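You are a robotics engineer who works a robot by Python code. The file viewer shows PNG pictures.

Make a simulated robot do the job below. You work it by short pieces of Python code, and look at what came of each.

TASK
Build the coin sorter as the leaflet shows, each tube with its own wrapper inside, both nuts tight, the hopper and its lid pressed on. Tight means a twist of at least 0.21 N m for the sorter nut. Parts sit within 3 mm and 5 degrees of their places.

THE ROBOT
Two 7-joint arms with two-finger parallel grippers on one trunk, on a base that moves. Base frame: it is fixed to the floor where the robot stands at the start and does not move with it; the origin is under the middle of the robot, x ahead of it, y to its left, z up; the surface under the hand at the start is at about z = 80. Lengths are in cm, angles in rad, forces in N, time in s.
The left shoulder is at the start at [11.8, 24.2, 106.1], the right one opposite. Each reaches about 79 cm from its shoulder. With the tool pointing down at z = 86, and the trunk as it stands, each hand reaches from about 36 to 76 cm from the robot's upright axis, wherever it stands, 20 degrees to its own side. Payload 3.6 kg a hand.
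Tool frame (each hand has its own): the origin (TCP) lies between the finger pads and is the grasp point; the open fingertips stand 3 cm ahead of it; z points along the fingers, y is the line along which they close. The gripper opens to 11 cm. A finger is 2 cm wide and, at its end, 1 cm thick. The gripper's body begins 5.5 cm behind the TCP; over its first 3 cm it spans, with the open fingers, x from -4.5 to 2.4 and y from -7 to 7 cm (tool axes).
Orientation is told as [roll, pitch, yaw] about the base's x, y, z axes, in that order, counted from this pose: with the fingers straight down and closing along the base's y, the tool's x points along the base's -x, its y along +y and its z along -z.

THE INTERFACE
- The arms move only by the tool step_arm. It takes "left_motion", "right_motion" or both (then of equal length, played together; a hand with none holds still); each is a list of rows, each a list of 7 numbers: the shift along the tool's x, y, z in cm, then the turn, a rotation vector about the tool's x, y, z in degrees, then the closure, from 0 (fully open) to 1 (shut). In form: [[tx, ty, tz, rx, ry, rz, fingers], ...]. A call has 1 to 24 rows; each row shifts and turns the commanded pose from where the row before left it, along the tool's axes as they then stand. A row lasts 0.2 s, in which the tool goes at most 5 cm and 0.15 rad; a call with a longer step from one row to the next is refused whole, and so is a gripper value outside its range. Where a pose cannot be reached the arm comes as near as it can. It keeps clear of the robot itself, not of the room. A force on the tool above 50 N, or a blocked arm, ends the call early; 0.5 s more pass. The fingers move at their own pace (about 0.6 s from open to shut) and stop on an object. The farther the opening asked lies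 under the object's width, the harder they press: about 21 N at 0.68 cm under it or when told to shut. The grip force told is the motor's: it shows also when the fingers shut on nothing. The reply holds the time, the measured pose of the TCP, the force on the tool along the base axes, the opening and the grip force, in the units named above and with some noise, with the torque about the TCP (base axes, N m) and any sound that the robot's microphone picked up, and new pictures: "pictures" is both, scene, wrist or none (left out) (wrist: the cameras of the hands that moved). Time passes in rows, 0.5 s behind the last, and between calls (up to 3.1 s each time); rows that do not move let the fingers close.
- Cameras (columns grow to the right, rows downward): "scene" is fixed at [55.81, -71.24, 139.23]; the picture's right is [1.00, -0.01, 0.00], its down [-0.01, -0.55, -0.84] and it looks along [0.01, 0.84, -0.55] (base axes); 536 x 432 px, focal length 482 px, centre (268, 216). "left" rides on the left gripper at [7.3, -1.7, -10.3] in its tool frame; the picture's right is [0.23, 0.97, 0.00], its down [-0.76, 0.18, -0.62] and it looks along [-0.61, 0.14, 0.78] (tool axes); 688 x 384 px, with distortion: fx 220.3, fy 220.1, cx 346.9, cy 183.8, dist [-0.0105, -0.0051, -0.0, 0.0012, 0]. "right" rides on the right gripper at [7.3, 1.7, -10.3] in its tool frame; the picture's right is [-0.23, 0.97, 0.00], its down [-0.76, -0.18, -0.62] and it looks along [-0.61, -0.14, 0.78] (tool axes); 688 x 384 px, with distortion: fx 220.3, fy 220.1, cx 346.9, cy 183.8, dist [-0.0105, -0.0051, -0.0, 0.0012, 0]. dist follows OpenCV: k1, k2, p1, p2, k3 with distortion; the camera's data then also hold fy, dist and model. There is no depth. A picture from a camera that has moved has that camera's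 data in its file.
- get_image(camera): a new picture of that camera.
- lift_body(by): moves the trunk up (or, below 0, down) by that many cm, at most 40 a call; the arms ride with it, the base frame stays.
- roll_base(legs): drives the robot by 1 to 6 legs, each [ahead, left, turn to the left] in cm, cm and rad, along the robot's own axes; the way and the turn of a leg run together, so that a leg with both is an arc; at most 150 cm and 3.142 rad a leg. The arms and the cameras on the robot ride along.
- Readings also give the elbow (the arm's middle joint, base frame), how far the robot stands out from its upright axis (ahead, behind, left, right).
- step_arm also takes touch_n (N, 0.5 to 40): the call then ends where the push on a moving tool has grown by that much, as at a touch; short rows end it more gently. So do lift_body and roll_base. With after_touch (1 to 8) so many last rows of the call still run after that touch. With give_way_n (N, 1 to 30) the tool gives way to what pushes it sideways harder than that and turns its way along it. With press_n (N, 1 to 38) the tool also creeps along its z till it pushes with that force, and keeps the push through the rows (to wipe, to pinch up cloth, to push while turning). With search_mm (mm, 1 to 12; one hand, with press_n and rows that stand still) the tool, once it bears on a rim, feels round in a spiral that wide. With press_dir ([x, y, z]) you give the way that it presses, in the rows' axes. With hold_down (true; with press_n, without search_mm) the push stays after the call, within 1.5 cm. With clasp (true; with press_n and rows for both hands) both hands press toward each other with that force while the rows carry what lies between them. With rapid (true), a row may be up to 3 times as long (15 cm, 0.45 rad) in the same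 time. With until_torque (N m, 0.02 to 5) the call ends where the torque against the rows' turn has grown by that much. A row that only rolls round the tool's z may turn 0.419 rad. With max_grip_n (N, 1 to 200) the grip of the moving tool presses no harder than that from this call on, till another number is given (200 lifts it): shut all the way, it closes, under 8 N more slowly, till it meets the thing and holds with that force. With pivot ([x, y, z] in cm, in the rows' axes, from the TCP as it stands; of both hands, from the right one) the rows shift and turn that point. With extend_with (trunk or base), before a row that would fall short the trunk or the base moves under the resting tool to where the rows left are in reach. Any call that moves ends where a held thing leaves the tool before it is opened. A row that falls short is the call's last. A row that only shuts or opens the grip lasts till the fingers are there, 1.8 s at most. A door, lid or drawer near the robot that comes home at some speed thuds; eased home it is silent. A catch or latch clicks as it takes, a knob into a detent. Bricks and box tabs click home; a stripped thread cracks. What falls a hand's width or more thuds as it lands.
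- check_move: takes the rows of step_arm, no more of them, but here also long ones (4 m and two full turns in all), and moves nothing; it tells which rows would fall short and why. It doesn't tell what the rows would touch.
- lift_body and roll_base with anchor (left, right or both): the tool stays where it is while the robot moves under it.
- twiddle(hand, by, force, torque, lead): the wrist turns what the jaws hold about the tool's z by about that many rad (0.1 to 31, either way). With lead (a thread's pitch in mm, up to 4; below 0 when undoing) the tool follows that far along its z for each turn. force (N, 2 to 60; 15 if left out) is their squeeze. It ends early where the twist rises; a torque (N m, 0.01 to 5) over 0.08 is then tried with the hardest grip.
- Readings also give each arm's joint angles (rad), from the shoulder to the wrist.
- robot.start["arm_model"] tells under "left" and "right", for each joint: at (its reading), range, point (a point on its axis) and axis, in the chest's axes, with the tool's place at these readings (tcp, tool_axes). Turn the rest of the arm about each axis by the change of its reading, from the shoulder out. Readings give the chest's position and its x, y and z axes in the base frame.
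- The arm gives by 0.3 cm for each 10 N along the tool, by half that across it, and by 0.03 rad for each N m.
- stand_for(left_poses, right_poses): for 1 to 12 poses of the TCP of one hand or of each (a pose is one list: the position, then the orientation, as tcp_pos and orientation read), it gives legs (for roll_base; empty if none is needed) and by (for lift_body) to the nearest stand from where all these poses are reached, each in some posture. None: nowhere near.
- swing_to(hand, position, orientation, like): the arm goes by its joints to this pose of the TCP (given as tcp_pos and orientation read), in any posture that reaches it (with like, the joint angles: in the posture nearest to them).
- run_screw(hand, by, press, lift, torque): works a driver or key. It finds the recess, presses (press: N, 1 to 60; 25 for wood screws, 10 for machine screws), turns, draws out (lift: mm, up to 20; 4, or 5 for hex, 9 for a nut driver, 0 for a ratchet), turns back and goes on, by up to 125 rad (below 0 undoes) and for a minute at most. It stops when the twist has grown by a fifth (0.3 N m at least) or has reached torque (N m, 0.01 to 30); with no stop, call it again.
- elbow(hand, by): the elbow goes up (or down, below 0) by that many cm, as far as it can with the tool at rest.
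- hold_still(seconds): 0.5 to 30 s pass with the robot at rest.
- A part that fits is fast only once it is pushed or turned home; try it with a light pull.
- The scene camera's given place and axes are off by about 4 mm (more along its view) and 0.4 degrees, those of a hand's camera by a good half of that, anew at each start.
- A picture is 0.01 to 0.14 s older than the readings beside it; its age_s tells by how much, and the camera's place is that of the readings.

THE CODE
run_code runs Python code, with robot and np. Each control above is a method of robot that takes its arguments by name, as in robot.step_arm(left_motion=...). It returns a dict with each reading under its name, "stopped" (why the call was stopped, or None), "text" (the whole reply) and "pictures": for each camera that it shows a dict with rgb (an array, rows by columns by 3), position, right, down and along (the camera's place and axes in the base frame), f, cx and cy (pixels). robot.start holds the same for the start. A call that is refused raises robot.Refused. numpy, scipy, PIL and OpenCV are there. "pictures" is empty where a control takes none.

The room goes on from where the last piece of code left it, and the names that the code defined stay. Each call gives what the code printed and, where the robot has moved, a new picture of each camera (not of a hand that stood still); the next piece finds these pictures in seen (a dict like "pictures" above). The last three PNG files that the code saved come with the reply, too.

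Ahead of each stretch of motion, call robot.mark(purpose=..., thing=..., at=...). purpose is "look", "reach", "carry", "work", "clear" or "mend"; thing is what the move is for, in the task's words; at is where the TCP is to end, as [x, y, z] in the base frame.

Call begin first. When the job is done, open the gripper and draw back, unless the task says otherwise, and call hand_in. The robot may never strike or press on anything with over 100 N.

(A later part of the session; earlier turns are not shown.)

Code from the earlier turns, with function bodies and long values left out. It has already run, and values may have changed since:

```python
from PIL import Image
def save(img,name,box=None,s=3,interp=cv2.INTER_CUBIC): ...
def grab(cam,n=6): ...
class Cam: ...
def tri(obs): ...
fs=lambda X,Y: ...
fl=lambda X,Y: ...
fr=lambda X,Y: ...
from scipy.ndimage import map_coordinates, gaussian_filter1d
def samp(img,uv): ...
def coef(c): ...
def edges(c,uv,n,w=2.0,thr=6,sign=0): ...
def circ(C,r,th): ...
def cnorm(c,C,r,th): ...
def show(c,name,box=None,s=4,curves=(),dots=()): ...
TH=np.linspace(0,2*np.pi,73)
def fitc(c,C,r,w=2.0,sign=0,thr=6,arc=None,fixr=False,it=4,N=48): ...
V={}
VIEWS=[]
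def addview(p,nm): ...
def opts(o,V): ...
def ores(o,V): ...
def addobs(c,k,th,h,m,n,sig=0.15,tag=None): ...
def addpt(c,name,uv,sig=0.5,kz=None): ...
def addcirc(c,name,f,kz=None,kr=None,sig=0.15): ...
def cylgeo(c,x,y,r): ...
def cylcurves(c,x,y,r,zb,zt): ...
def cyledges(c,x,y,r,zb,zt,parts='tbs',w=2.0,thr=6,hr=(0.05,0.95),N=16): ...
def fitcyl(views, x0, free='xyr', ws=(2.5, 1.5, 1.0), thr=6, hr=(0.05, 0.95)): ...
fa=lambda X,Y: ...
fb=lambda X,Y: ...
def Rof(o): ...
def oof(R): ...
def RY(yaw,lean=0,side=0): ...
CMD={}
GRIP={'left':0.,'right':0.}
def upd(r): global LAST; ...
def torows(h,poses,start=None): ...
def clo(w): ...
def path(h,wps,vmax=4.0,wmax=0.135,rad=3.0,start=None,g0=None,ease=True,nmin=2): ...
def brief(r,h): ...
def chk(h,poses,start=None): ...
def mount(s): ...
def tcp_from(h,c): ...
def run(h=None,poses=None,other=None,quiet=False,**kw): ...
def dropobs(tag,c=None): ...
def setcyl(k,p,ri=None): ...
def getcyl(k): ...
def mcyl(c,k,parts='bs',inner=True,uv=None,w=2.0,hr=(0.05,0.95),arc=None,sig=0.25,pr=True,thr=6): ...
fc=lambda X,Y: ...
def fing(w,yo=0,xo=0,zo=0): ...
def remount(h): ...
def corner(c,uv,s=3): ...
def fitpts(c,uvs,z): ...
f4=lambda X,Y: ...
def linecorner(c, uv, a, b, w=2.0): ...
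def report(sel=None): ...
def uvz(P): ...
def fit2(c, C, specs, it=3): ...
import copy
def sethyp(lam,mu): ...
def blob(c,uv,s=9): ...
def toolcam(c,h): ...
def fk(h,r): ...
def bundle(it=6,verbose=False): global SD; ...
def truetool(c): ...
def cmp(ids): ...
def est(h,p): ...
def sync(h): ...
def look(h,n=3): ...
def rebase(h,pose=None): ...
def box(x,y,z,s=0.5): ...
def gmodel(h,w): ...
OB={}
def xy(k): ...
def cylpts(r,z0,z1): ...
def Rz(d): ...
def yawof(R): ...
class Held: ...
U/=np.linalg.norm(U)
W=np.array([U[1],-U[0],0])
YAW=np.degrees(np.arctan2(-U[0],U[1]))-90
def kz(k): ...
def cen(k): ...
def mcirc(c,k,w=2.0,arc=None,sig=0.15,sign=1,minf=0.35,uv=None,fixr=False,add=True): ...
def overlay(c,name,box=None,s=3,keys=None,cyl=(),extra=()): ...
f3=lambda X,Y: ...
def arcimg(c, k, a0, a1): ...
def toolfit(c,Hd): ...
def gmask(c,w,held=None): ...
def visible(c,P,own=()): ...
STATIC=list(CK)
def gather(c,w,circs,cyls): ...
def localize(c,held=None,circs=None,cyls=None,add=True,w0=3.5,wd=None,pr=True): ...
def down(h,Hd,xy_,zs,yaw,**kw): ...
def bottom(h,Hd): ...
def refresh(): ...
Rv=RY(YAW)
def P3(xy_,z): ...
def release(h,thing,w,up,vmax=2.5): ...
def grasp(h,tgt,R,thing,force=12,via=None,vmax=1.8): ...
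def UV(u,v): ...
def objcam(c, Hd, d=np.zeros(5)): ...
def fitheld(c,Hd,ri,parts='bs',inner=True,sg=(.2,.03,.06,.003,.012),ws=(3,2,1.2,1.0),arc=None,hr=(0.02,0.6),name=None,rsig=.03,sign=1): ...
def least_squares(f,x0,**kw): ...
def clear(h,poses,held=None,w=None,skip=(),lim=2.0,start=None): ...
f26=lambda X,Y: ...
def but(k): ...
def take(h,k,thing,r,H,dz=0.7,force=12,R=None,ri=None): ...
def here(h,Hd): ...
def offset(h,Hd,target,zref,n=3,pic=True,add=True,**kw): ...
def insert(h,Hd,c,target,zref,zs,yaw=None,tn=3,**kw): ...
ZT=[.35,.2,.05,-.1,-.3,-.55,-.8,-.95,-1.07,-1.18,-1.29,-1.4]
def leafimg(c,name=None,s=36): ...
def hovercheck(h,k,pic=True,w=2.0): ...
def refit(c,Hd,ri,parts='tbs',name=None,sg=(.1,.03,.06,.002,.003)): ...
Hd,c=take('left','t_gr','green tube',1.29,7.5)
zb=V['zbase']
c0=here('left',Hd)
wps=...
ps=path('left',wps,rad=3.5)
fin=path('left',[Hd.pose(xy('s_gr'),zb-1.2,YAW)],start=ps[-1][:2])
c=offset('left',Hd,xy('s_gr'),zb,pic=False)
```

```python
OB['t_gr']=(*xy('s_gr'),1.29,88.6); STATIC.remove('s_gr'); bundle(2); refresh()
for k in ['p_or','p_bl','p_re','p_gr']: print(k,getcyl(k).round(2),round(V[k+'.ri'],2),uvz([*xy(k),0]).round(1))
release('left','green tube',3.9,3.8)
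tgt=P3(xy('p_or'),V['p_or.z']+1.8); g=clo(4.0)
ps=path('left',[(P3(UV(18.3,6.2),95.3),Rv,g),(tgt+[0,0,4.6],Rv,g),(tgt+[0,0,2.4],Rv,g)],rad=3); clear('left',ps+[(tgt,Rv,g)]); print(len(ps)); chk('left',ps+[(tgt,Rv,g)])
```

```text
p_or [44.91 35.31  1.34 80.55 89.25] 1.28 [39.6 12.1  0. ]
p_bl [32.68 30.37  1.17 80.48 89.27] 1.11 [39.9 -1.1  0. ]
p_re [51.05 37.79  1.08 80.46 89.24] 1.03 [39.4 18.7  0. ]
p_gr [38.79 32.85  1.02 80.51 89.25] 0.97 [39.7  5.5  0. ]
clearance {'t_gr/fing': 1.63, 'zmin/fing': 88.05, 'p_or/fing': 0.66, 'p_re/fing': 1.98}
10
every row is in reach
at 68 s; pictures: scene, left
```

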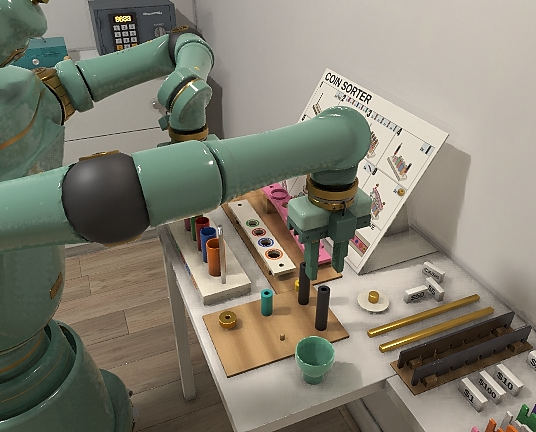

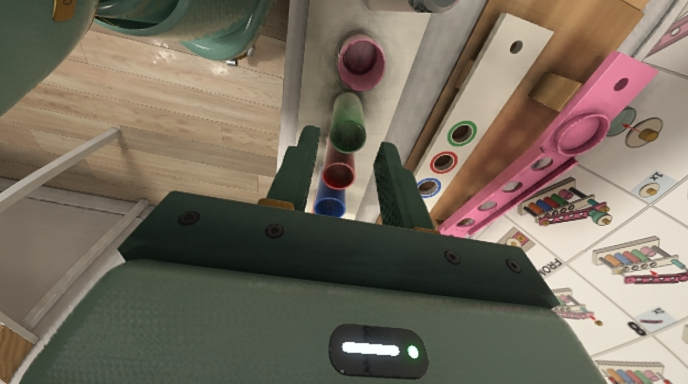

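```python
cA=look('left',4); localize(cA)
TR={'or':(1.6,1.44),'bl':(1.46,1.30),'re':(1.35,1.19),'gr':(1.29,1.13)}
cur=[]
for k,(r_,ri) in TR.items():
    C=P3(xy('s_'+k),88.55); cur+=[circ(C,r_,TH),circ(C,ri,TH)]
cur+=[circ(P3(xy('s_pi'),85.53),1.52,TH)]
show(cA,'b.png',(290,20,410,230),6,cur)
robot.mark(purpose='reach',thing='orange wrapper',at=tgt.tolist())
r=run('left',ps); c=hovercheck('left','p_or')
```

```text
loc L 27 d [ 0.01 -0.07  0.05] sd [0.023 0.02  0.02 ] {'w1': (32, 0.16), 'w_gr': (32, 0.09), 'w_re': (32, 0.14), 'w_bl': (13, 0.1), 'p1': (32, 0.07), 'rodL': (16, 0.1)}
left t 70.3 pos [45.08 35.28 93.43] err [ 0.17 -0.03 -0.02] rot err [-0.    0.07 -0.05] F [0.0, 0.2, 0.5] M [-0.01, 0.0, 0.01] w 3.95 g 0.0  
loc L 28 d [ 0.02 -0.01  0.03] sd [0.017 0.014 0.011] {'p_re': (73, 0.15), 'p_gr': (73, 0.21), 'p_bl': (75, 0.22), 'nutL': (39, 0.25)}
p_or seen-model (array([ 0.  , -0.01]), np.float64(1.31), np.float64(0.92))
at 70 s; pictures: scene, left, b.png, a.png
```

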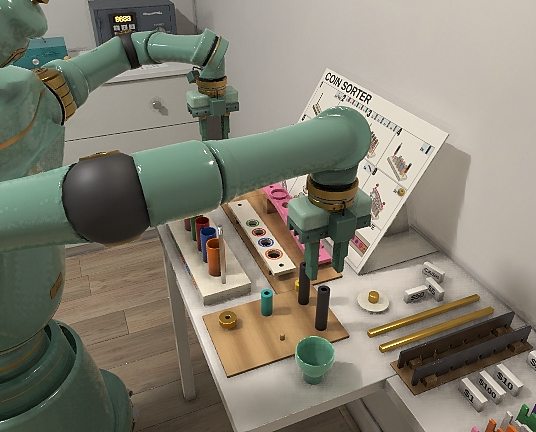

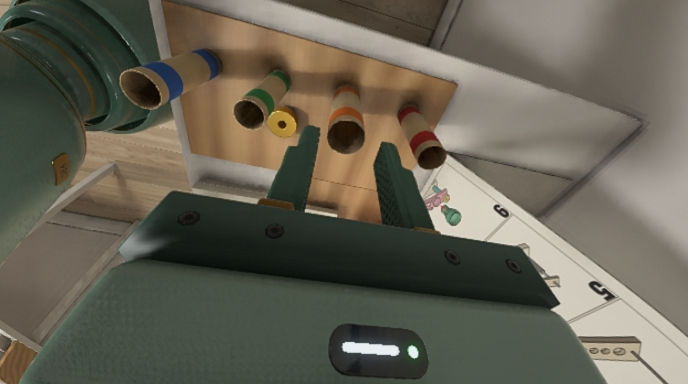

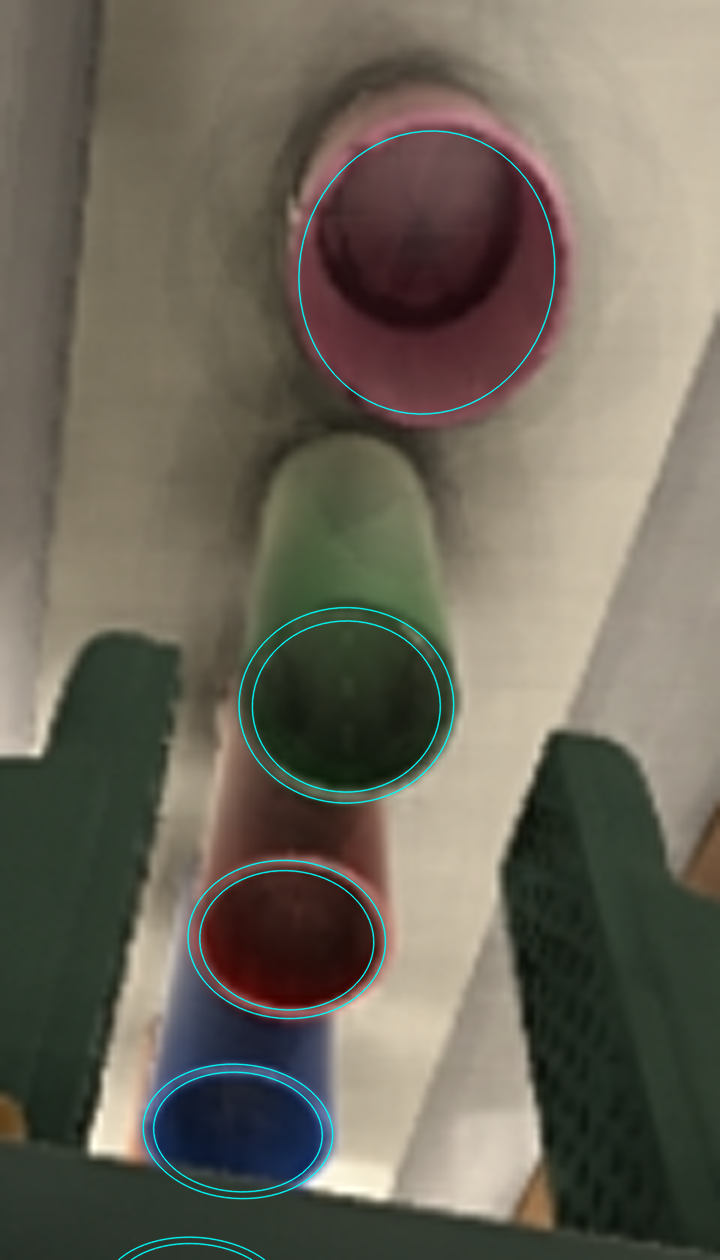

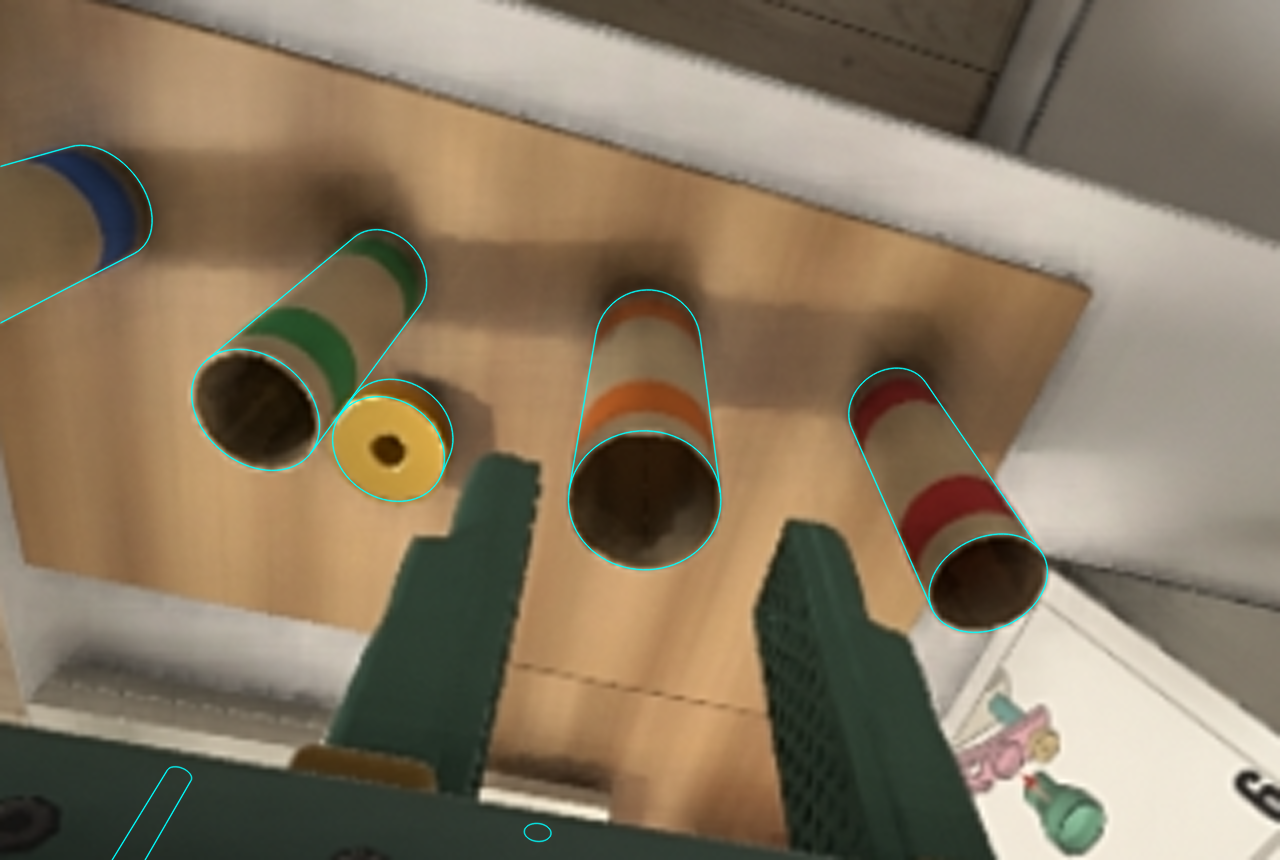

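```python
rebase('left',truetool(c))
Hd,c=take('left','p_or','orange wrapper',1.35,8.75,dz=1.8,force=5)
def refitw(c,Hd,name=None,sg=(.1,.03,.06,.003,.006),parts='tbs'):
    return fitheld(c,Hd,Hd.r-.05,parts=parts,arc=arcimg(objcam(c,Hd)[0],np.zeros(3),-170,-10),name=name,sg=sg,rsig=.015,hr=(.02,.75))
H2=refitw(c,Hd,'b.png')
ZM=88.55
def wrappath(Hd,k,via):
    c0=here('left',Hd)
    wps=[Hd.pose(c0,89,YAW)]+[Hd.pose(UV(u,v),z,YAW) for u,v,z in via]+[Hd.pose(xy('s_'+k),ZM+3,YAW),Hd.pose(xy('s_'+k),ZM+.9,YAW)]
    ps=path('left',wps,rad=4); fin=path('left',[Hd.pose(xy('s_'+k),81.25,YAW)],start=ps[-1][:2]); print(len(ps))
    clear('left',ps,Hd.pts,2*Hd.r); clear('left',fin,None,2*Hd.r,start=ps[-1][:2]); chk('left',ps+fin); return ps,fin
ps,fin=wrappath(Hd,'or',[(25,7.5,92)])
```

```text
left t 72.7 pos [44.87 35.35 91.08] err [-0.04  0.04  0.03] rot err [-0.11 -0.06  0.  ] F [-0.1, 0.1, 1.6] M [0.0, 0.05, -0.02] w 2.63 g 4.8  
loc L 29 d [-0.02 -0.02  0.05] sd [0.015 0.013 0.009] {'p_re': (74, 0.19), 'p_gr': (73, 0.22), 'p_bl': (75, 0.27), 'nutL': (41, 0.16)}
seen-cmd [-0.04  0.02 -0.02]
before [-0.028  0.035  1.777]
held top [-0.04   0.028  1.816] bottom [-0.038  0.043 10.566] tilt [-0.08 -0.11] r 1.342 1.286 [25, 15, 11, 11, 8]
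14
clearance {'zmin/fing': 88.42, 'rodS/held': 1.87, 't_or/held': 0.85, 't_bl/held': 1.56}
clearance {'zmin/fing': 88.77, 't_or/fing': 0.17, 't_bl/fing': 1.9}
every row is in reach
at 73 s; pictures: scene, left, b.png
```

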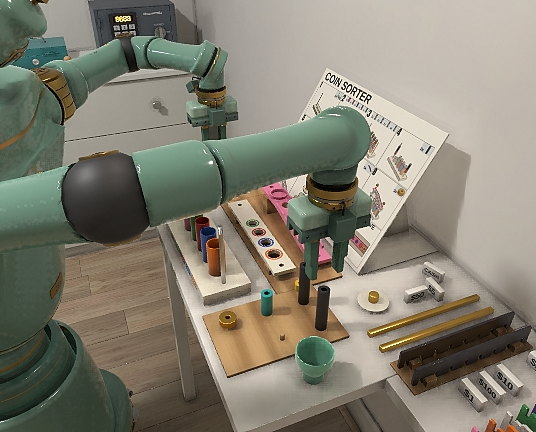

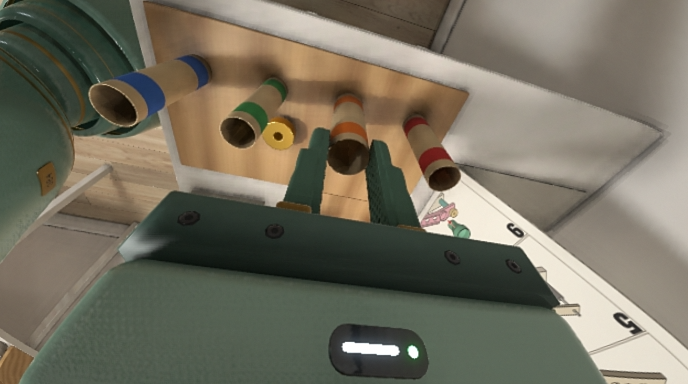

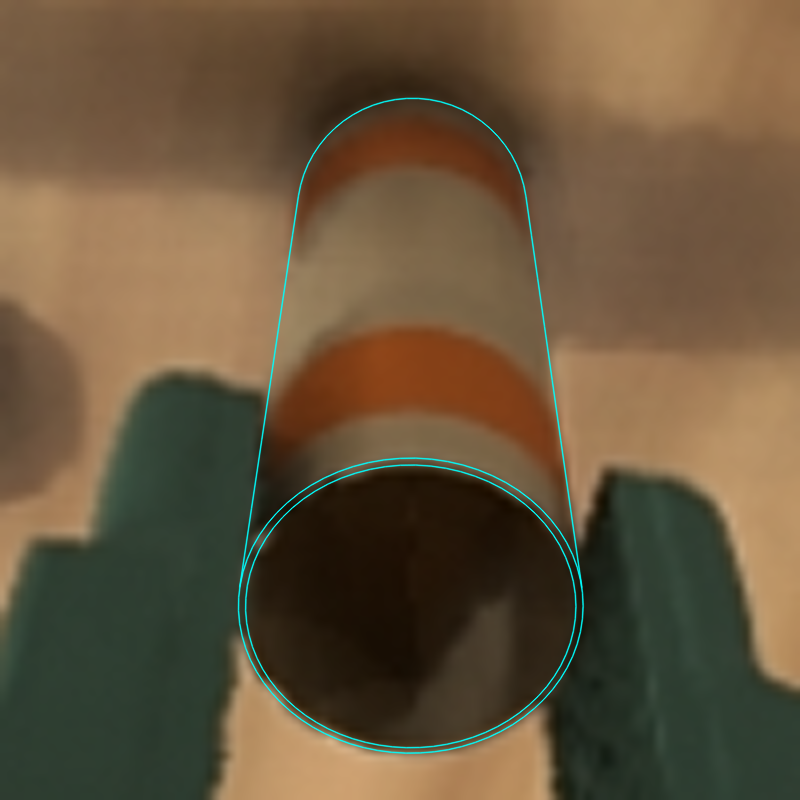

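```python
Hd.top[:2]=[-0.035,0.025]
robot.mark(purpose='carry',thing='orange wrapper',at=fin[-1][0].tolist())
r=run('left',ps)
def mouth(k,Hd):
    c=look('left',4); tt=localize(c,Hd.pts); H2=refitw(c,Hd,sg=(.1,.03,.06,.003,.015),parts='ts'); top,up=toolfit(c,Hd); b=top-Hd.H*up
    print('bottom-socket',(b-[*xy('s_'+k),ZM]).round(3))
    cur=cylcurves(c,b[0],b[1],Hd.r,b[2],top[2])
    for j,(r_,ri) in TR.items():
        C=P3(xy('s_'+j),ZM); q=[circ(C,r_,TH),circ(C,ri,TH)]
        if ((C-c.t)@c.R)[2]>1: cur+=[(a,(255,255,0)) for a in q]
    im=np.hstack([show(c,None,(305,10,395,185),7,cur),show(c,None,(305,10,395,185),7)]); Image.fromarray(im).save('a.png')
    return c,H2
c,H2=mouth('or',Hd)
```

```text
left t 76.0 pos [47.9  -2.5  99.74] err [-0.04  0.01 -0.24] rot err [ 0.14 -0.06  0.04] F [0.3, -0.2, 0.0] M [0.0, 0.0, 0.01] w 2.63 g 4.9  
loc L 30 d [ 0.   -0.02 -0.02] sd [0.029 0.03  0.024] {'w0': (32, 0.06), 'w_gr': (10, 0.07), 'w_re': (32, 0.09), 'w_bl': (32, 0.09), 'w_or': (32, 0.1), 'p0': (32, 0.18), 'teal': (27, 0.09)}
held top [-0.048  0.027  1.805] bottom [ 0.014  0.02  10.555] tilt [0.07 0.28] r 1.338 1.285 [28, 13, 13, 15]
bottom-socket [-0.013  0.064  0.665]
at 76 s; pictures: scene, left, a.png
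```

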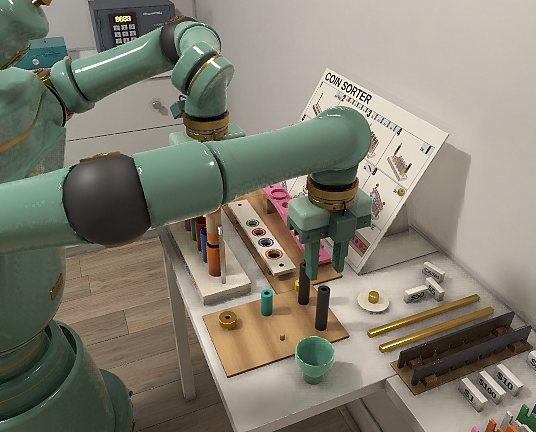

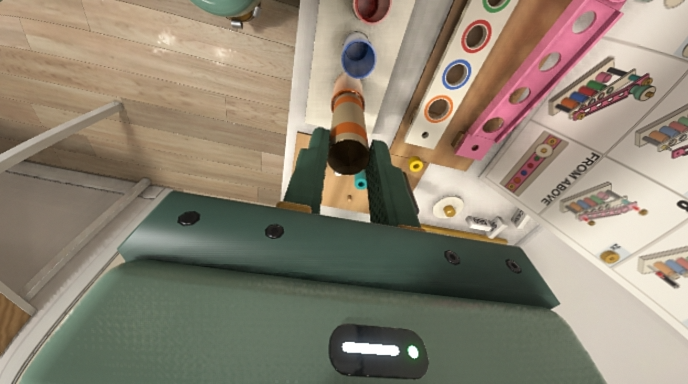

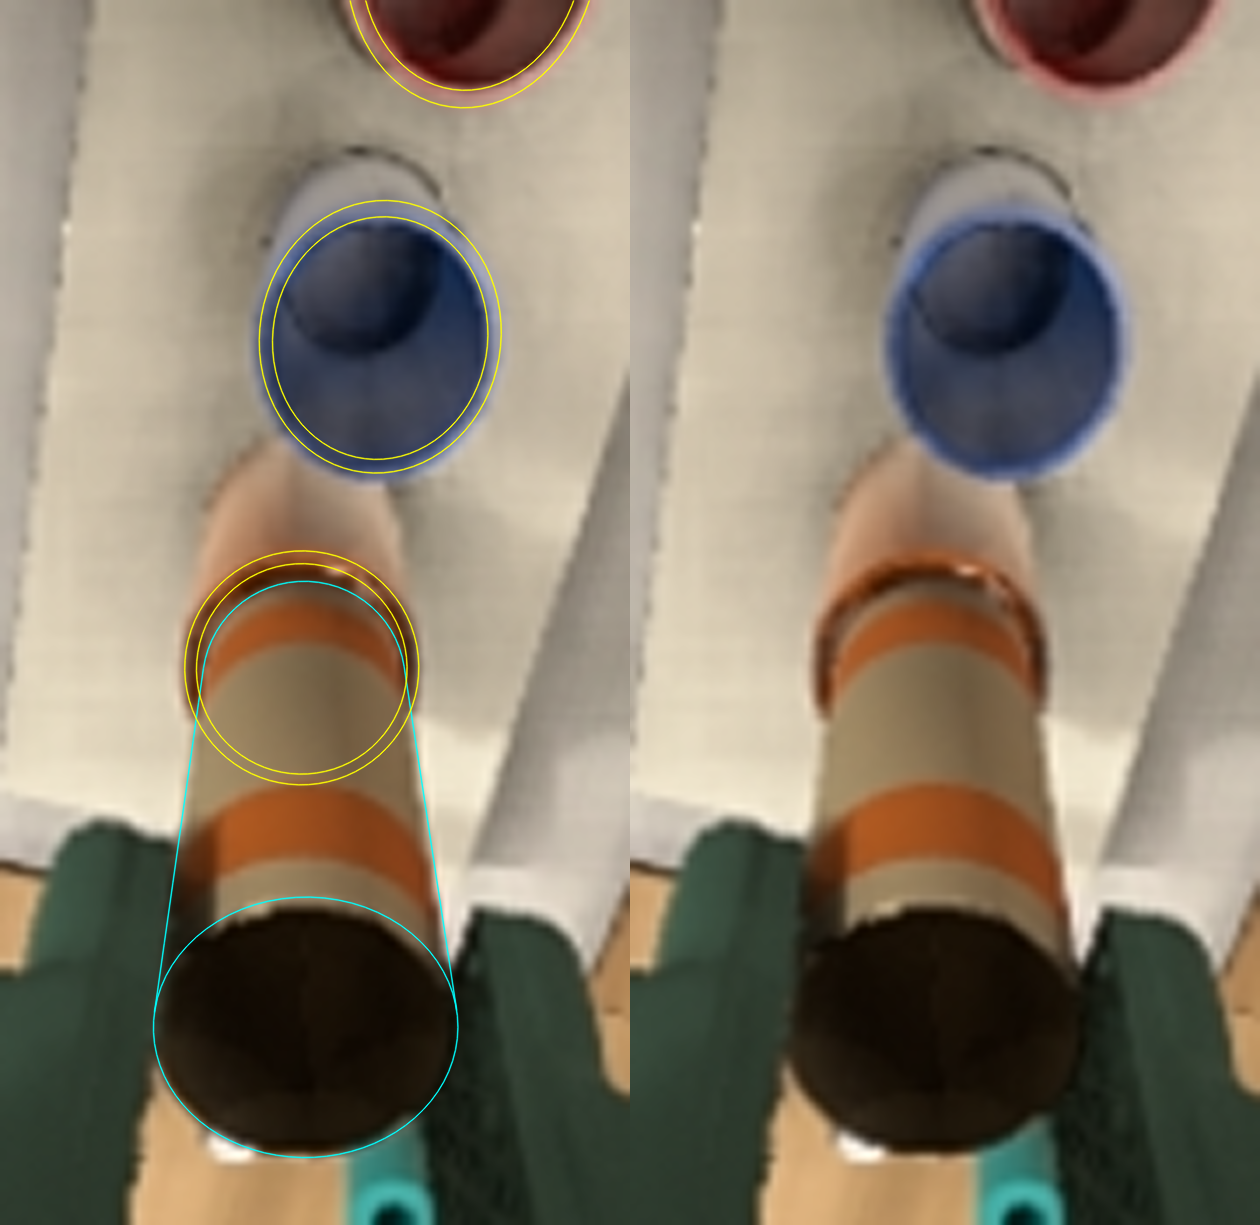

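```python
MO={}
def fitmouth(c,k,arc=(0,359),C0=None):
    C=P3(xy('s_'+k),ZM) if C0 is None else C0; a=arcimg(c,C,*arc)
    f=fitc(c,C,TR[k][1]+.03,w=1.5,sign=1,arc=a); print(k,'mouth-socket',(f['C'][:2]-xy('s_'+k)).round(3),round(f['r'],2),round(f['frac'],2),round(f['rms'],2)); return f['C'][:2]
MO['bl']=fitmouth(c,'bl')
ZW=[.45,.25,.05,-.15,-.45,-.9,-1.4,-1.9,-2.4,-2.9,-3.4,-3.9,-4.4,-4.9,-5.4,-5.9,-6.4,-6.75,-6.97,-7.12,-7.24,-7.35,-7.46,-7.57]
r=insert('left',Hd,c,xy('s_or'),ZM,ZW,tn=2.5)
c=offset('left',Hd,xy('s_or'),ZM,pic=False); H2=refitw(c,Hd,'b.png',sg=(.05,.03,.2,.003,.003),parts='t')
```

```text
bl mouth-socket [ 0.028 -0.141] 1.39 0.88 0.24
left t 77.6 pos [47.88 -2.45 99.15] err [0. 0. 0.] rot err [0. 0. 0.] F [-0.5, 0.1, -0.5] M [0.0, 0.01, 0.03] w 2.65 g 4.7 STOP stopped in row 6 (left hand): the force on the tool changed by as much as was asked; the commanded pose now lies on the row's line, as far along as the tool got
loc L 31 d [-0.1  -0.02 -0.03] sd [0.028 0.03  0.024] {'w0': (32, 0.1), 'w_gr': (11, 0.06), 'w_re': (32, 0.09), 'w_bl': (32, 0.08), 'w_or': (32, 0.07), 'p0': (32, 0.06), 'teal': (25, 0.14)}
bottom-target [-0.124  0.042  0.084] tilt [-0.12 -0.04]
held top [-0.089  0.039  1.804] bottom [-0.065  0.04  10.554] tilt [0.01 0.03] r 1.331 1.278 [15, 14]
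at 78 s; pictures: scene, left, b.png
```

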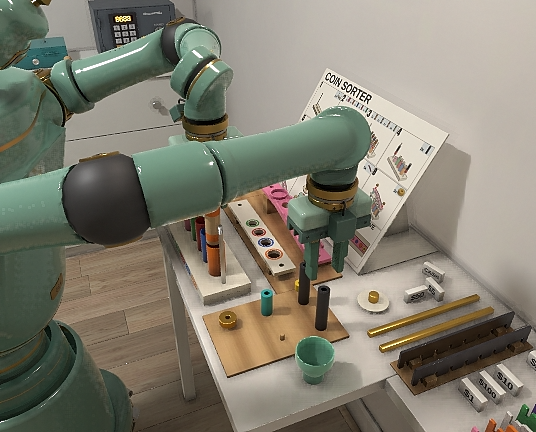

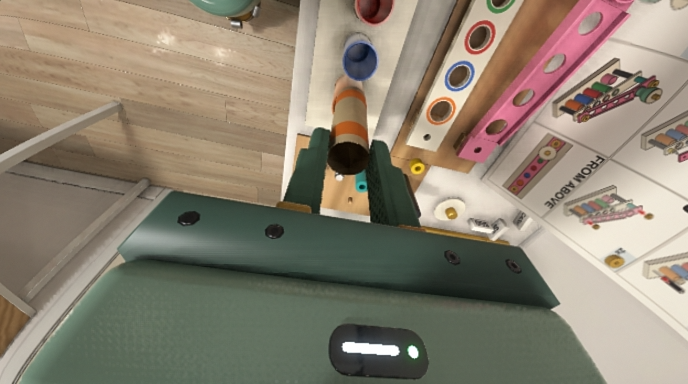

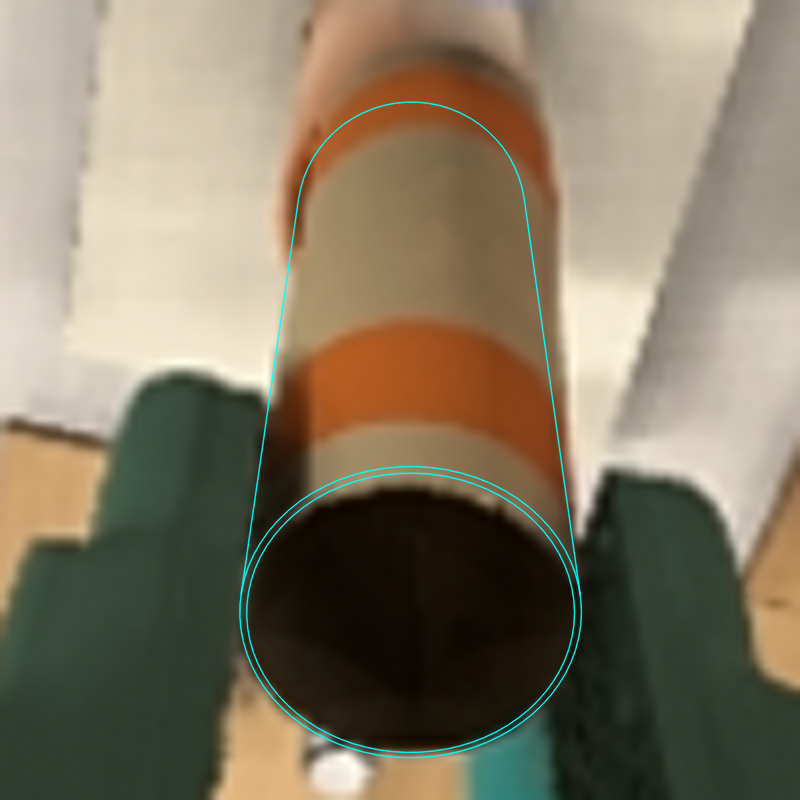

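```python
print(r['text'][:60], r['right_wrist_force'])
cB=look('left',6); localize(cB,Hd.pts,add=False)
# band edge depths from the upright view at the grasp
cg=[v for v in VIEWS if v.id==29][0]
def bandprof(c,Hd):
    o,_=objcam(c,Hd); ph,al=cylgeo(o,0,0,Hd.r); ds=np.arange(-.3,Hd.H+.6,.02)
    P=np.stack([np.stack([Hd.r*np.cos(a)+0*ds,Hd.r*np.sin(a)+0*ds,-ds],-1) for a in ph+np.linspace(-.5,.5,7)])
    v=samp(coef(c),o.proj(P)).mean(0); g=np.linalg.norm(np.gradient(gaussian_filter1d(v,2,axis=0),axis=0),axis=1)/np.linalg.norm(np.gradient(o.proj(P[3]),axis=0),axis=1)
    from scipy.signal import find_peaks
    i,_=find_peaks(g,height=5,distance=15); return [(round(ds[j],2),round(g[j])) for j in i]
print(bandprof(cg,Hd),bandprof(VIEWS[30],Hd))
show(cB,'a.png',(305,60,395,185),9);
```

```text
clock: 77.6
left_tcp_pos: [47.93, -2.47, 99.14]
left_orienta [0.0, -0.7, -0.2]
loc L 32 d [-0.1  -0.02 -0.03] sd [0.028 0.03  0.024] {'w0': (32, 0.1), 'w_gr': (11, 0.06), 'w_re': (32, 0.09), 'w_bl': (32, 0.08), 'w_or': (32, 0.07), 'p0': (32, 0.06), 'teal': (25, 0.13)}
[(np.float64(-0.12), 64), (np.float64(0.78), 29), (np.float64(2.38), 35), (np.float64(6.4), 25), (np.float64(7.96), 11), (np.float64(8.66), 17), (np.float64(9.26), 6)] [(np.float64(-0.14), 99), (np.float64(0.76), 36), (np.float64(2.38), 35), (np.float64(6.4), 27), (np.float64(7.94), 18), (np.float64(8.76), 40), (np.float64(9.26), 45)]
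at 78 s; pictures: a.png
```

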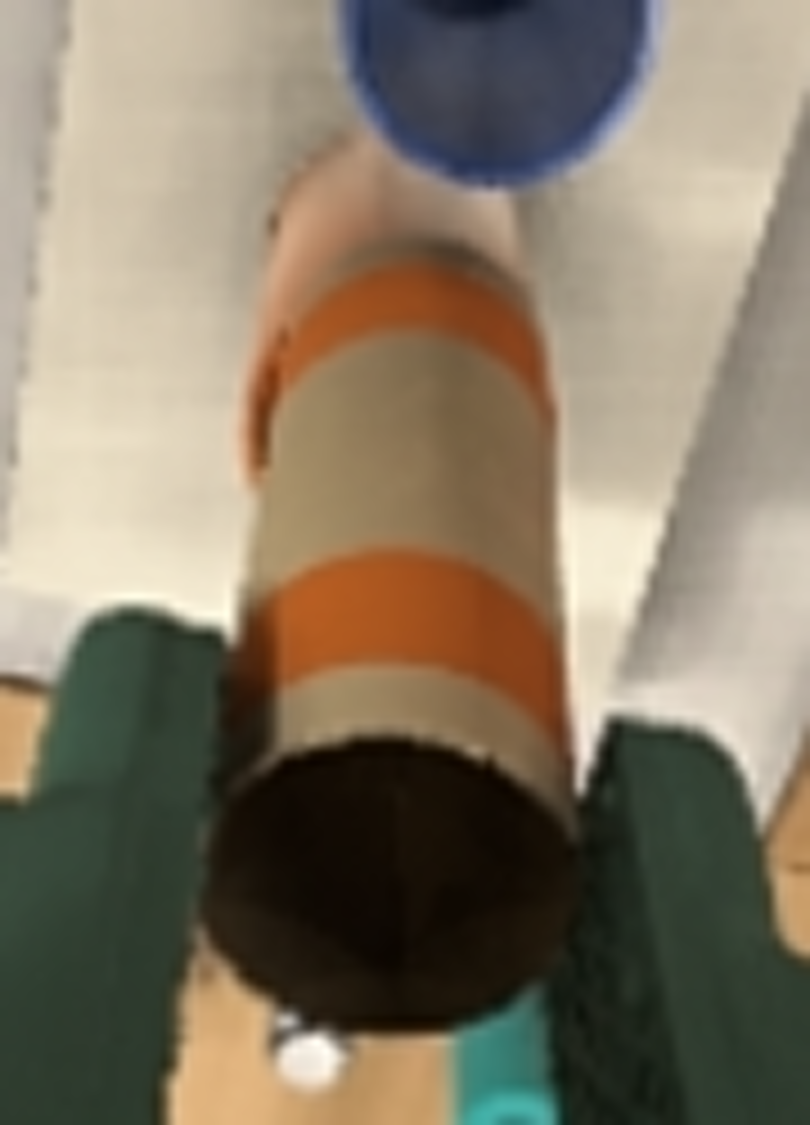

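```python
def fitwrap(c,Hd,d0=np.zeros(5),sg=(.3,.1,.3,.1,.1),ws=(3,2,1.2,1.0),name='b.png'):
    coef(c); d=np.array(d0,float); sg=np.array(sg); r=Hd.r
    for w in ws:
        o,_=objcam(c,Hd,d); ph,al=cylgeo(o,0,0,r); E=[]
        for dz,rr,a0,a1 in [(0.8,r,-.8*al,.8*al),(2.4,r,-.8*al,.8*al),(6.4,r,-.8*al,.8*al),(8.0,r,-.6*al,.6*al),(0,r-.06,-al,al),(0,r,np.pi-.9,np.pi+.9)]:
            th=ph+np.linspace(a0,a1,16); uv,n=cnorm(o,[0,0,-dz],rr,th); m,ok,b=edges(o,uv,n,w,5); E.append((circ([0,0,-dz],rr,th[ok]),m[ok],n[ok]))
        for th,h,m,n in cyledges(o,0,0,r,-Hd.H,0,parts='s',w=w,hr=(.25,.7)): E.append((np.stack([r*np.cos(th),r*np.sin(th),(h-1)*Hd.H],-1),m,n))
        P,m,n=[np.vstack([e[i] for e in E]) for i in range(3)]
        def f(d):
            o,_=objcam(c,Hd,d); e=((o.proj(P)-m)*n).sum(1); return np.r_[np.sign(e)*.4*np.sqrt(np.log1p((e/.4)**2))/.4,d/sg]
        s=least_squares(f,d,x_scale=sg); d=s.x
    o,Ro=objcam(c,Hd,d); N=copy.copy(Hd); N.top=Hd.top+d[:3]; N.R=Ro.T; N.pts=N.top+cylpts(N.r,-N.H,0)@N.R; e=((o.proj(P)-m)*n).sum(1)
    print('wrap top',N.top.round(3),'bottom',(N.top-N.H*N.R[2]).round(3),'tilt',np.degrees(d[3:5]).round(2),'res',np.median(np.abs(e)).round(2),len(e))
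    if name:
        ph,al=cylgeo(o,0,0,r); show(o,name,(305,60,395,185),8,cylcurves(o,0,0,r,-Hd.H,0)+[circ([0,0,-z],r,ph+np.linspace(-al,al,20)) for z in (.8,2.4,6.4,8)])
    return N
Hd.H=8.8; Hd.r=1.34
N=fitwrap(cg,Hd,name=None); N=fitwrap(VIEWS[30],Hd,name=None)
Ht=fitwrap(cB,Hd,d0=[-.15,0,-.1,-.035,.06])
top,up=toolfit(cB,Ht); print(top-8.8*up-[*xy('s_or'),ZM],np.degrees(up))
```

```text
wrap top [-0.04   0.042  1.815] bottom [-0.026 -0.    10.615] tilt [ 0.3  -0.03] res 0.13 97
wrap top [-0.047  0.038  1.812] bottom [-0.025  0.021 10.612] tilt [0.13 0.03] res 0.13 118
wrap top [-0.122  0.035  1.779] bottom [ 0.679  0.118 10.542] tilt [-0.53  5.1 ] res 0.16 113
[-0.314  0.717  0.066] [ 1.403 -4.936 57.066]
at 78 s; pictures: b.png
```

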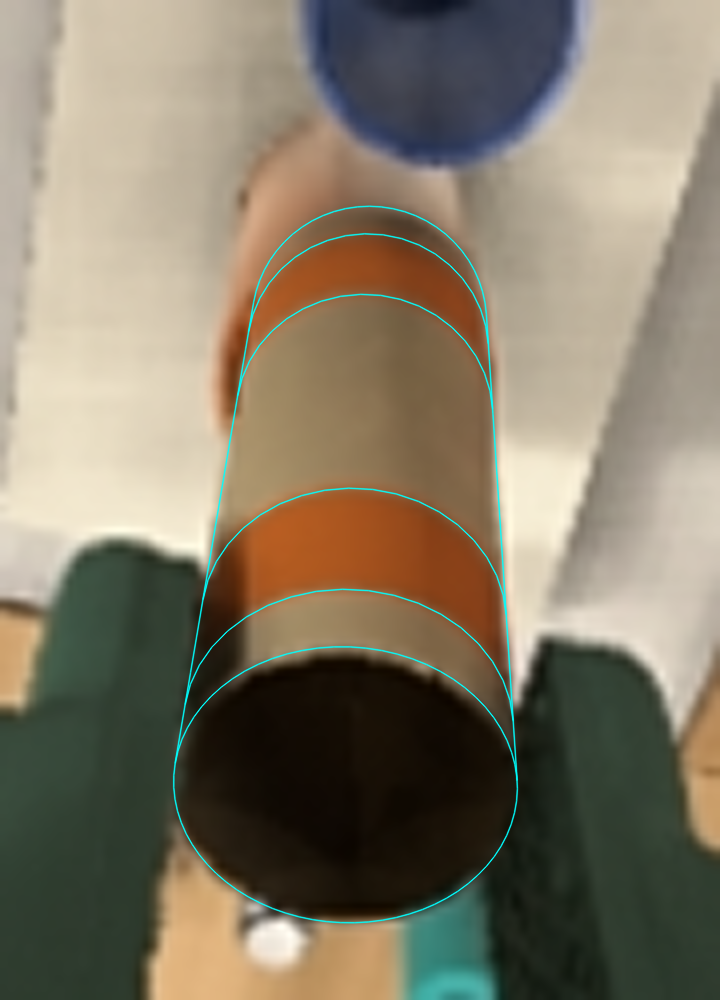

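```python
MO['or']=fitmouth(VIEWS[30],'or',arc=(-200,20))
Hd=Ht; rebase('left',truetool(cB)); p,R=CMD['left']; g=GRIP['left']
tm_=xy('s_or')
q1,Q1=Hd.pose(tm_,ZM+1.1,YAW)
ps=[(p+[0,0,.3],R,g),(p+[0,0,.7],R,g)]+path('left',[(q1,Q1)],start=(p+[0,0,.7],R),wmax=.03,vmax=.4,ease=False)+[(*Hd.pose(tm_,ZM+z,YAW),g) for z in (.9,.7,.5,.35)]
robot.mark(purpose='mend',thing='orange wrapper',at=Hd.pose(tm_,81.25,YAW)[0].tolist())
r=run('left',ps)
def mouth(k,Hd,d0=np.zeros(5)):
    c=look('left',4); tt=localize(c,Hd.pts,pr=False); H2=fitwrap(c,Hd,d0,name=None,sg=(.1,.05,.1,.02,.03)); top,up=toolfit(c,H2); b=top-Hd.H*up
    print('bottom-socket',(b-[*xy('s_'+k),ZM]).round(3),'tilt',np.degrees(up[:2]).round(2),'seen-cmd',(tt[0]-CMD['left'][0]).round(2))
    cur=[circ(b,Hd.r,TH)]
    for j,(r_,ri) in TR.items():
        C=P3(xy('s_'+j),ZM); q=[circ(C,r_,TH),circ(C,ri,TH)]
        if ((C-c.t)@c.R)[2]>1: cur+=[(a,(255,255,0)) for a in q]
    im=np.hstack([show(c,None,(315,30,385,135),10,cur),show(c,None,(315,30,385,135),10)]); Image.fromarray(im).save('a.png')
    return c,H2
c,H2=mouth('or',Hd)
```

```text
or mouth-socket [ 0.084 -0.265] 1.69 0.5 0.21
left t 79.7 pos [47.86 -2.4  99.42] err [ 0.03 -0.11 -0.04] rot err [-0.15  0.22 -0.35] F [0.3, 0.2, -0.5] M [0.01, -0.02, -0.01] w 2.64 g 5.2  
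wrap top [-0.114  0.031  1.765] bottom [ 0.679  0.113 10.529] tilt [ 0.01 -0.06] res 0.16 119
bottom-socket [-0.073 -0.11   0.287] tilt [0.23 0.21] seen-cmd [-0.02 -0.08 -0.08]
at 80 s; pictures: scene, left, a.png
```

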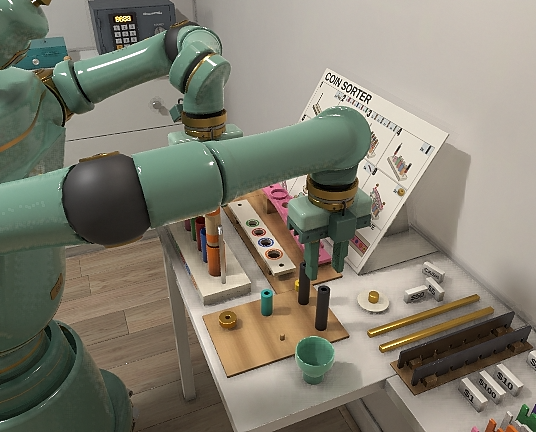

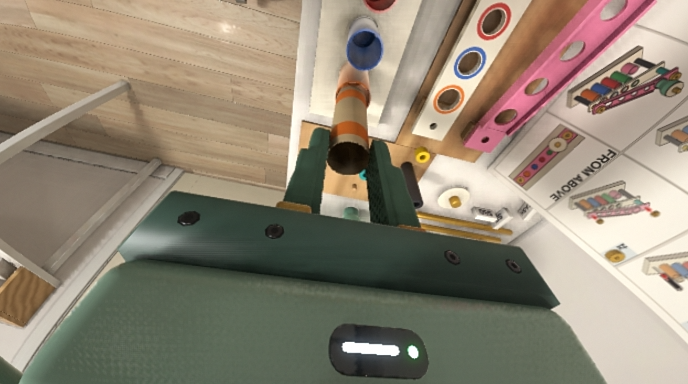

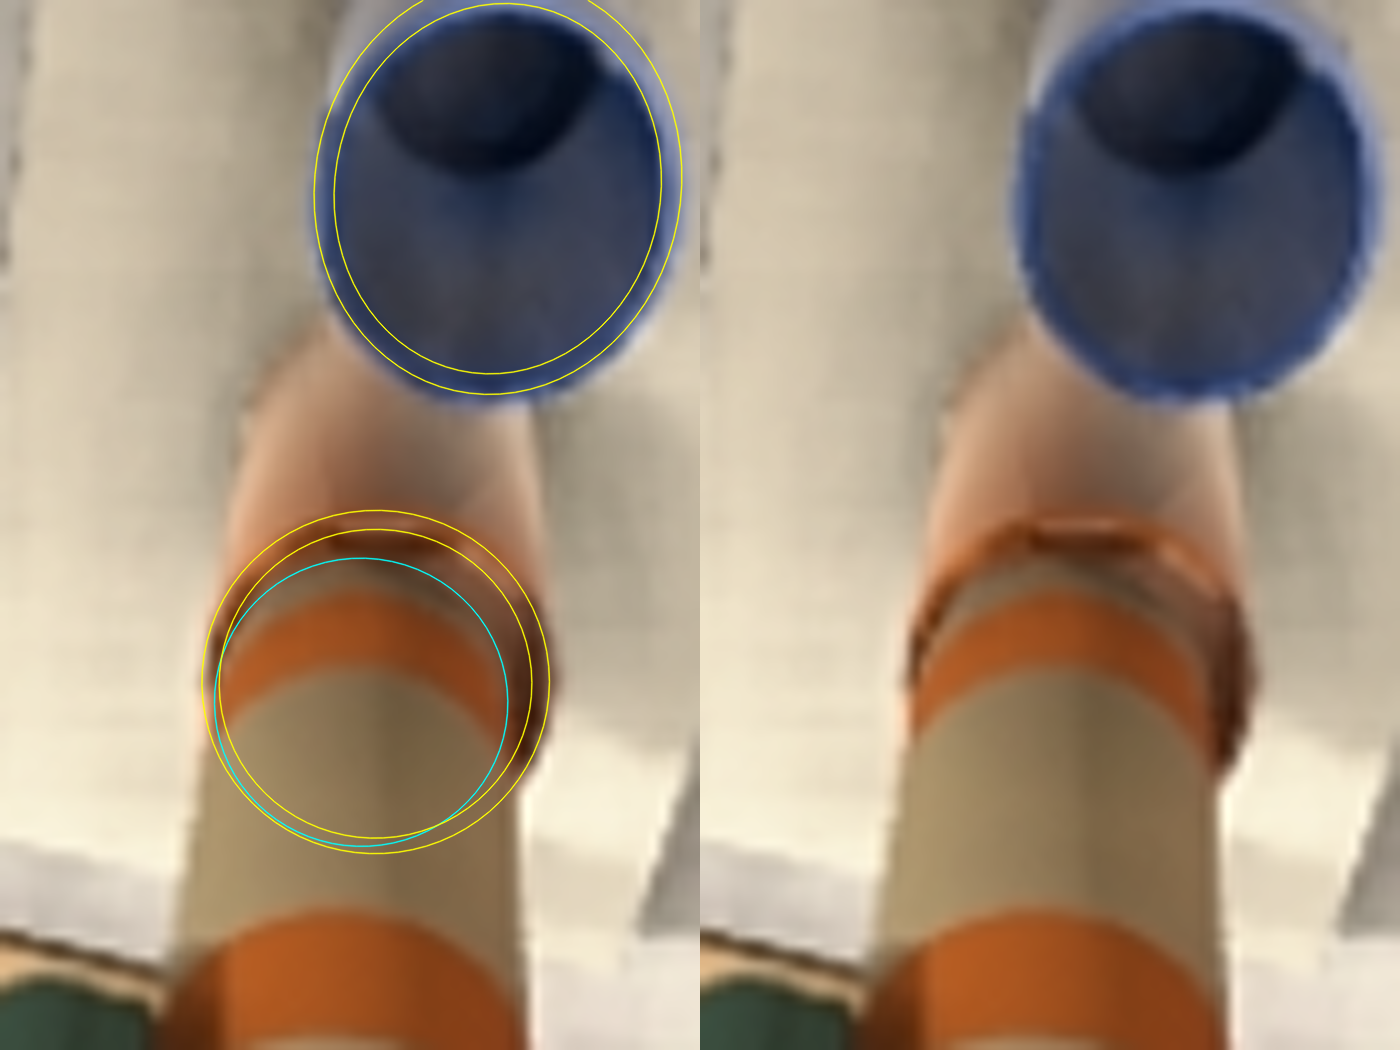

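```python
Hd=H2; tm_=xy('s_or')+0.05*W[:2]-0.05*U[:2]
def nudge(h,Hd,c,target,z,yaw=None,n=2):
    # shift only: bring the held part's foot over the target at height z
    p,R=truetool(c); rebase(h,(p,R)); top,up=toolfit(c,Hd); d=np.array([*target,z])-(top-Hd.H*up)
    return run(h,[(p+d*(i+1)/n,R,GRIP[h]) for i in range(n)],quiet=True)
nudge('left',Hd,c,tm_,ZM+.2)
c,H2=mouth('or',Hd); print(tm_-xy('s_or'))
```

```text
wrap top [-0.114  0.028  1.768] bottom [ 0.673  0.119 10.533] tilt [-0.06 -0.03] res 0.16 120
bottom-socket [ 0.037 -0.1    0.242] tilt [0.16 0.26] seen-cmd [-0.04 -0.06  0.05]
[ 0.066 -0.026]
at 80 s; pictures: scene, a.png
```

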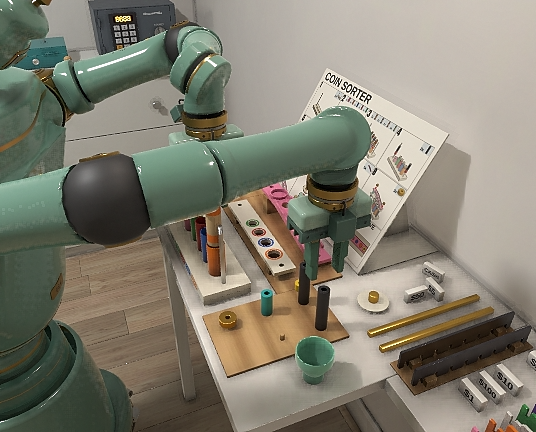

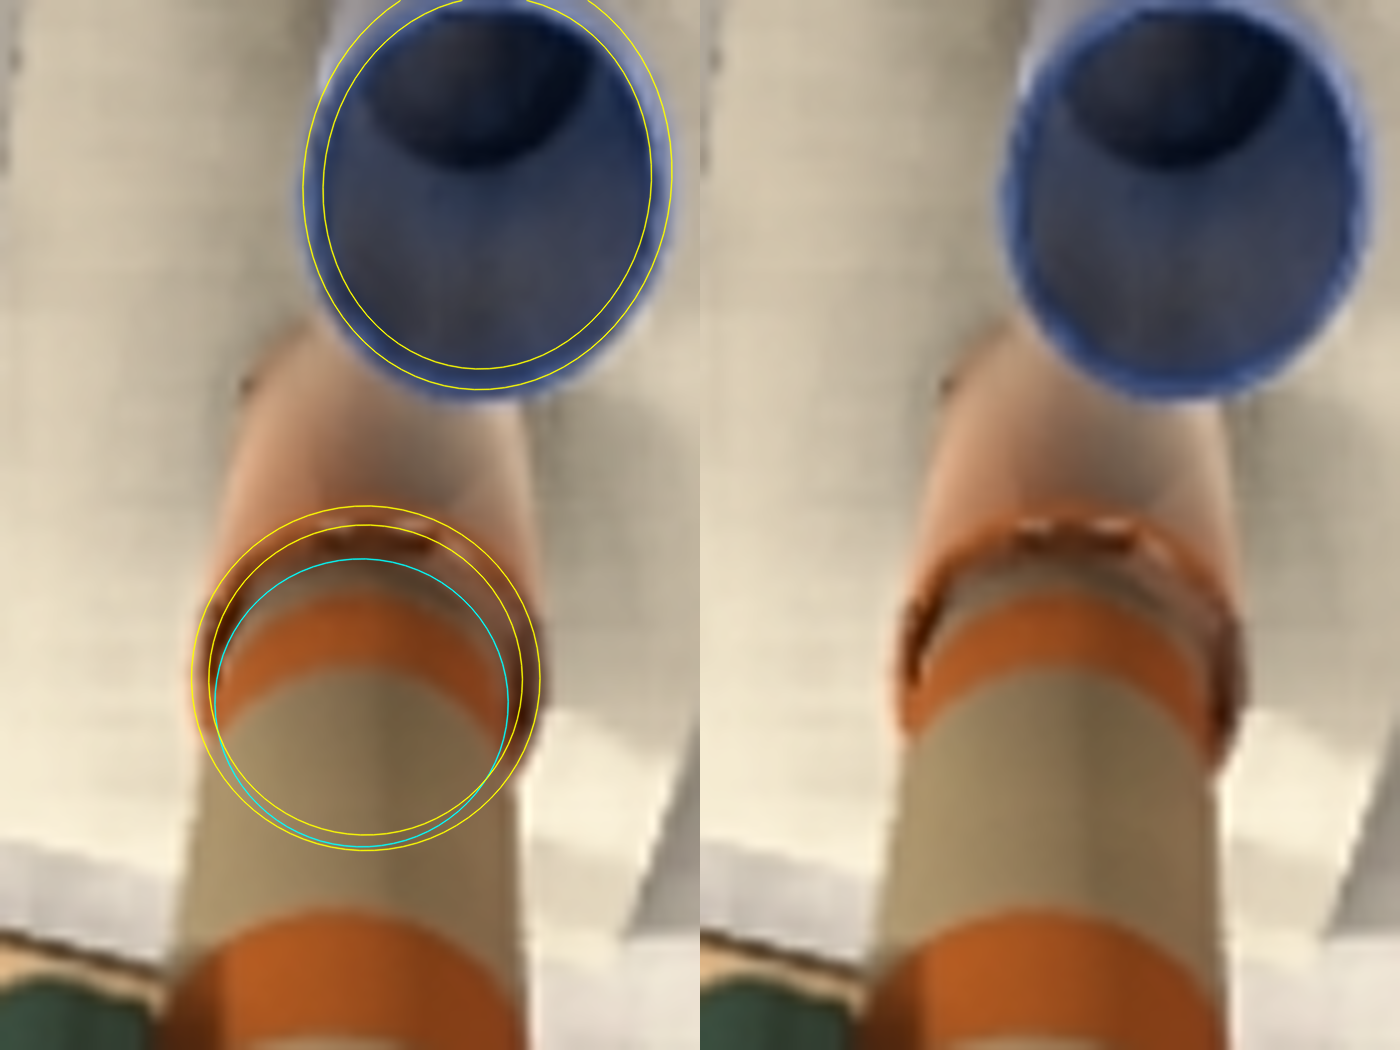

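```python
Hd=H2
def slide(h,Hd,c,target,zs,tn=1.5,gain=1.0):
    # shift only: the sideways rest goes out in the first two rows, then straight down
    p,R=truetool(c); rebase(h,(p,R)); top,up=toolfit(c,Hd); b=top-Hd.H*up; d=(np.array(target)-b[:2])*gain
    return run(h,[(p+[*(d*min(1,(i+1)/2)),z-b[2]],R,GRIP[h]) for i,z in enumerate(zs)],touch_n=tn)
ZW=np.array([.2,.14,.06,-.02,-.1,-.2,-.4,-.85,-1.35,-1.85,-2.35,-2.85,-3.35,-3.85,-4.35,-4.85,-5.35,-5.85,-6.35,-6.8,-7.05,-7.22,-7.36,-7.5])
r=slide('left',Hd,c,tm_,ZM+ZW)
c,H2=mouth('or',Hd)
```

```text
left t 85.5 pos [47.94 -2.17 91.85] err [0. 0. 0.] rot err [0. 0. 0.] F [-0.4, 0.7, -1.0] M [-0.03, 0.0, -0.01] w 2.64 g 4.9 STOP stopped in row 24 (left hand): the force on the tool changed by as much as was asked; the commanded pose now lies on the row's line, as far along as the tool got
wrap top [-0.108  0.036  1.759] bottom [ 0.736 -0.135 10.517] tilt [1.71 0.37] res 0.21 68
bottom-socket [-0.165  0.066 -7.208] tilt [1.79 0.58] seen-cmd [0.01 0.03 0.03]
at 85 s; pictures: scene, left, a.png
```

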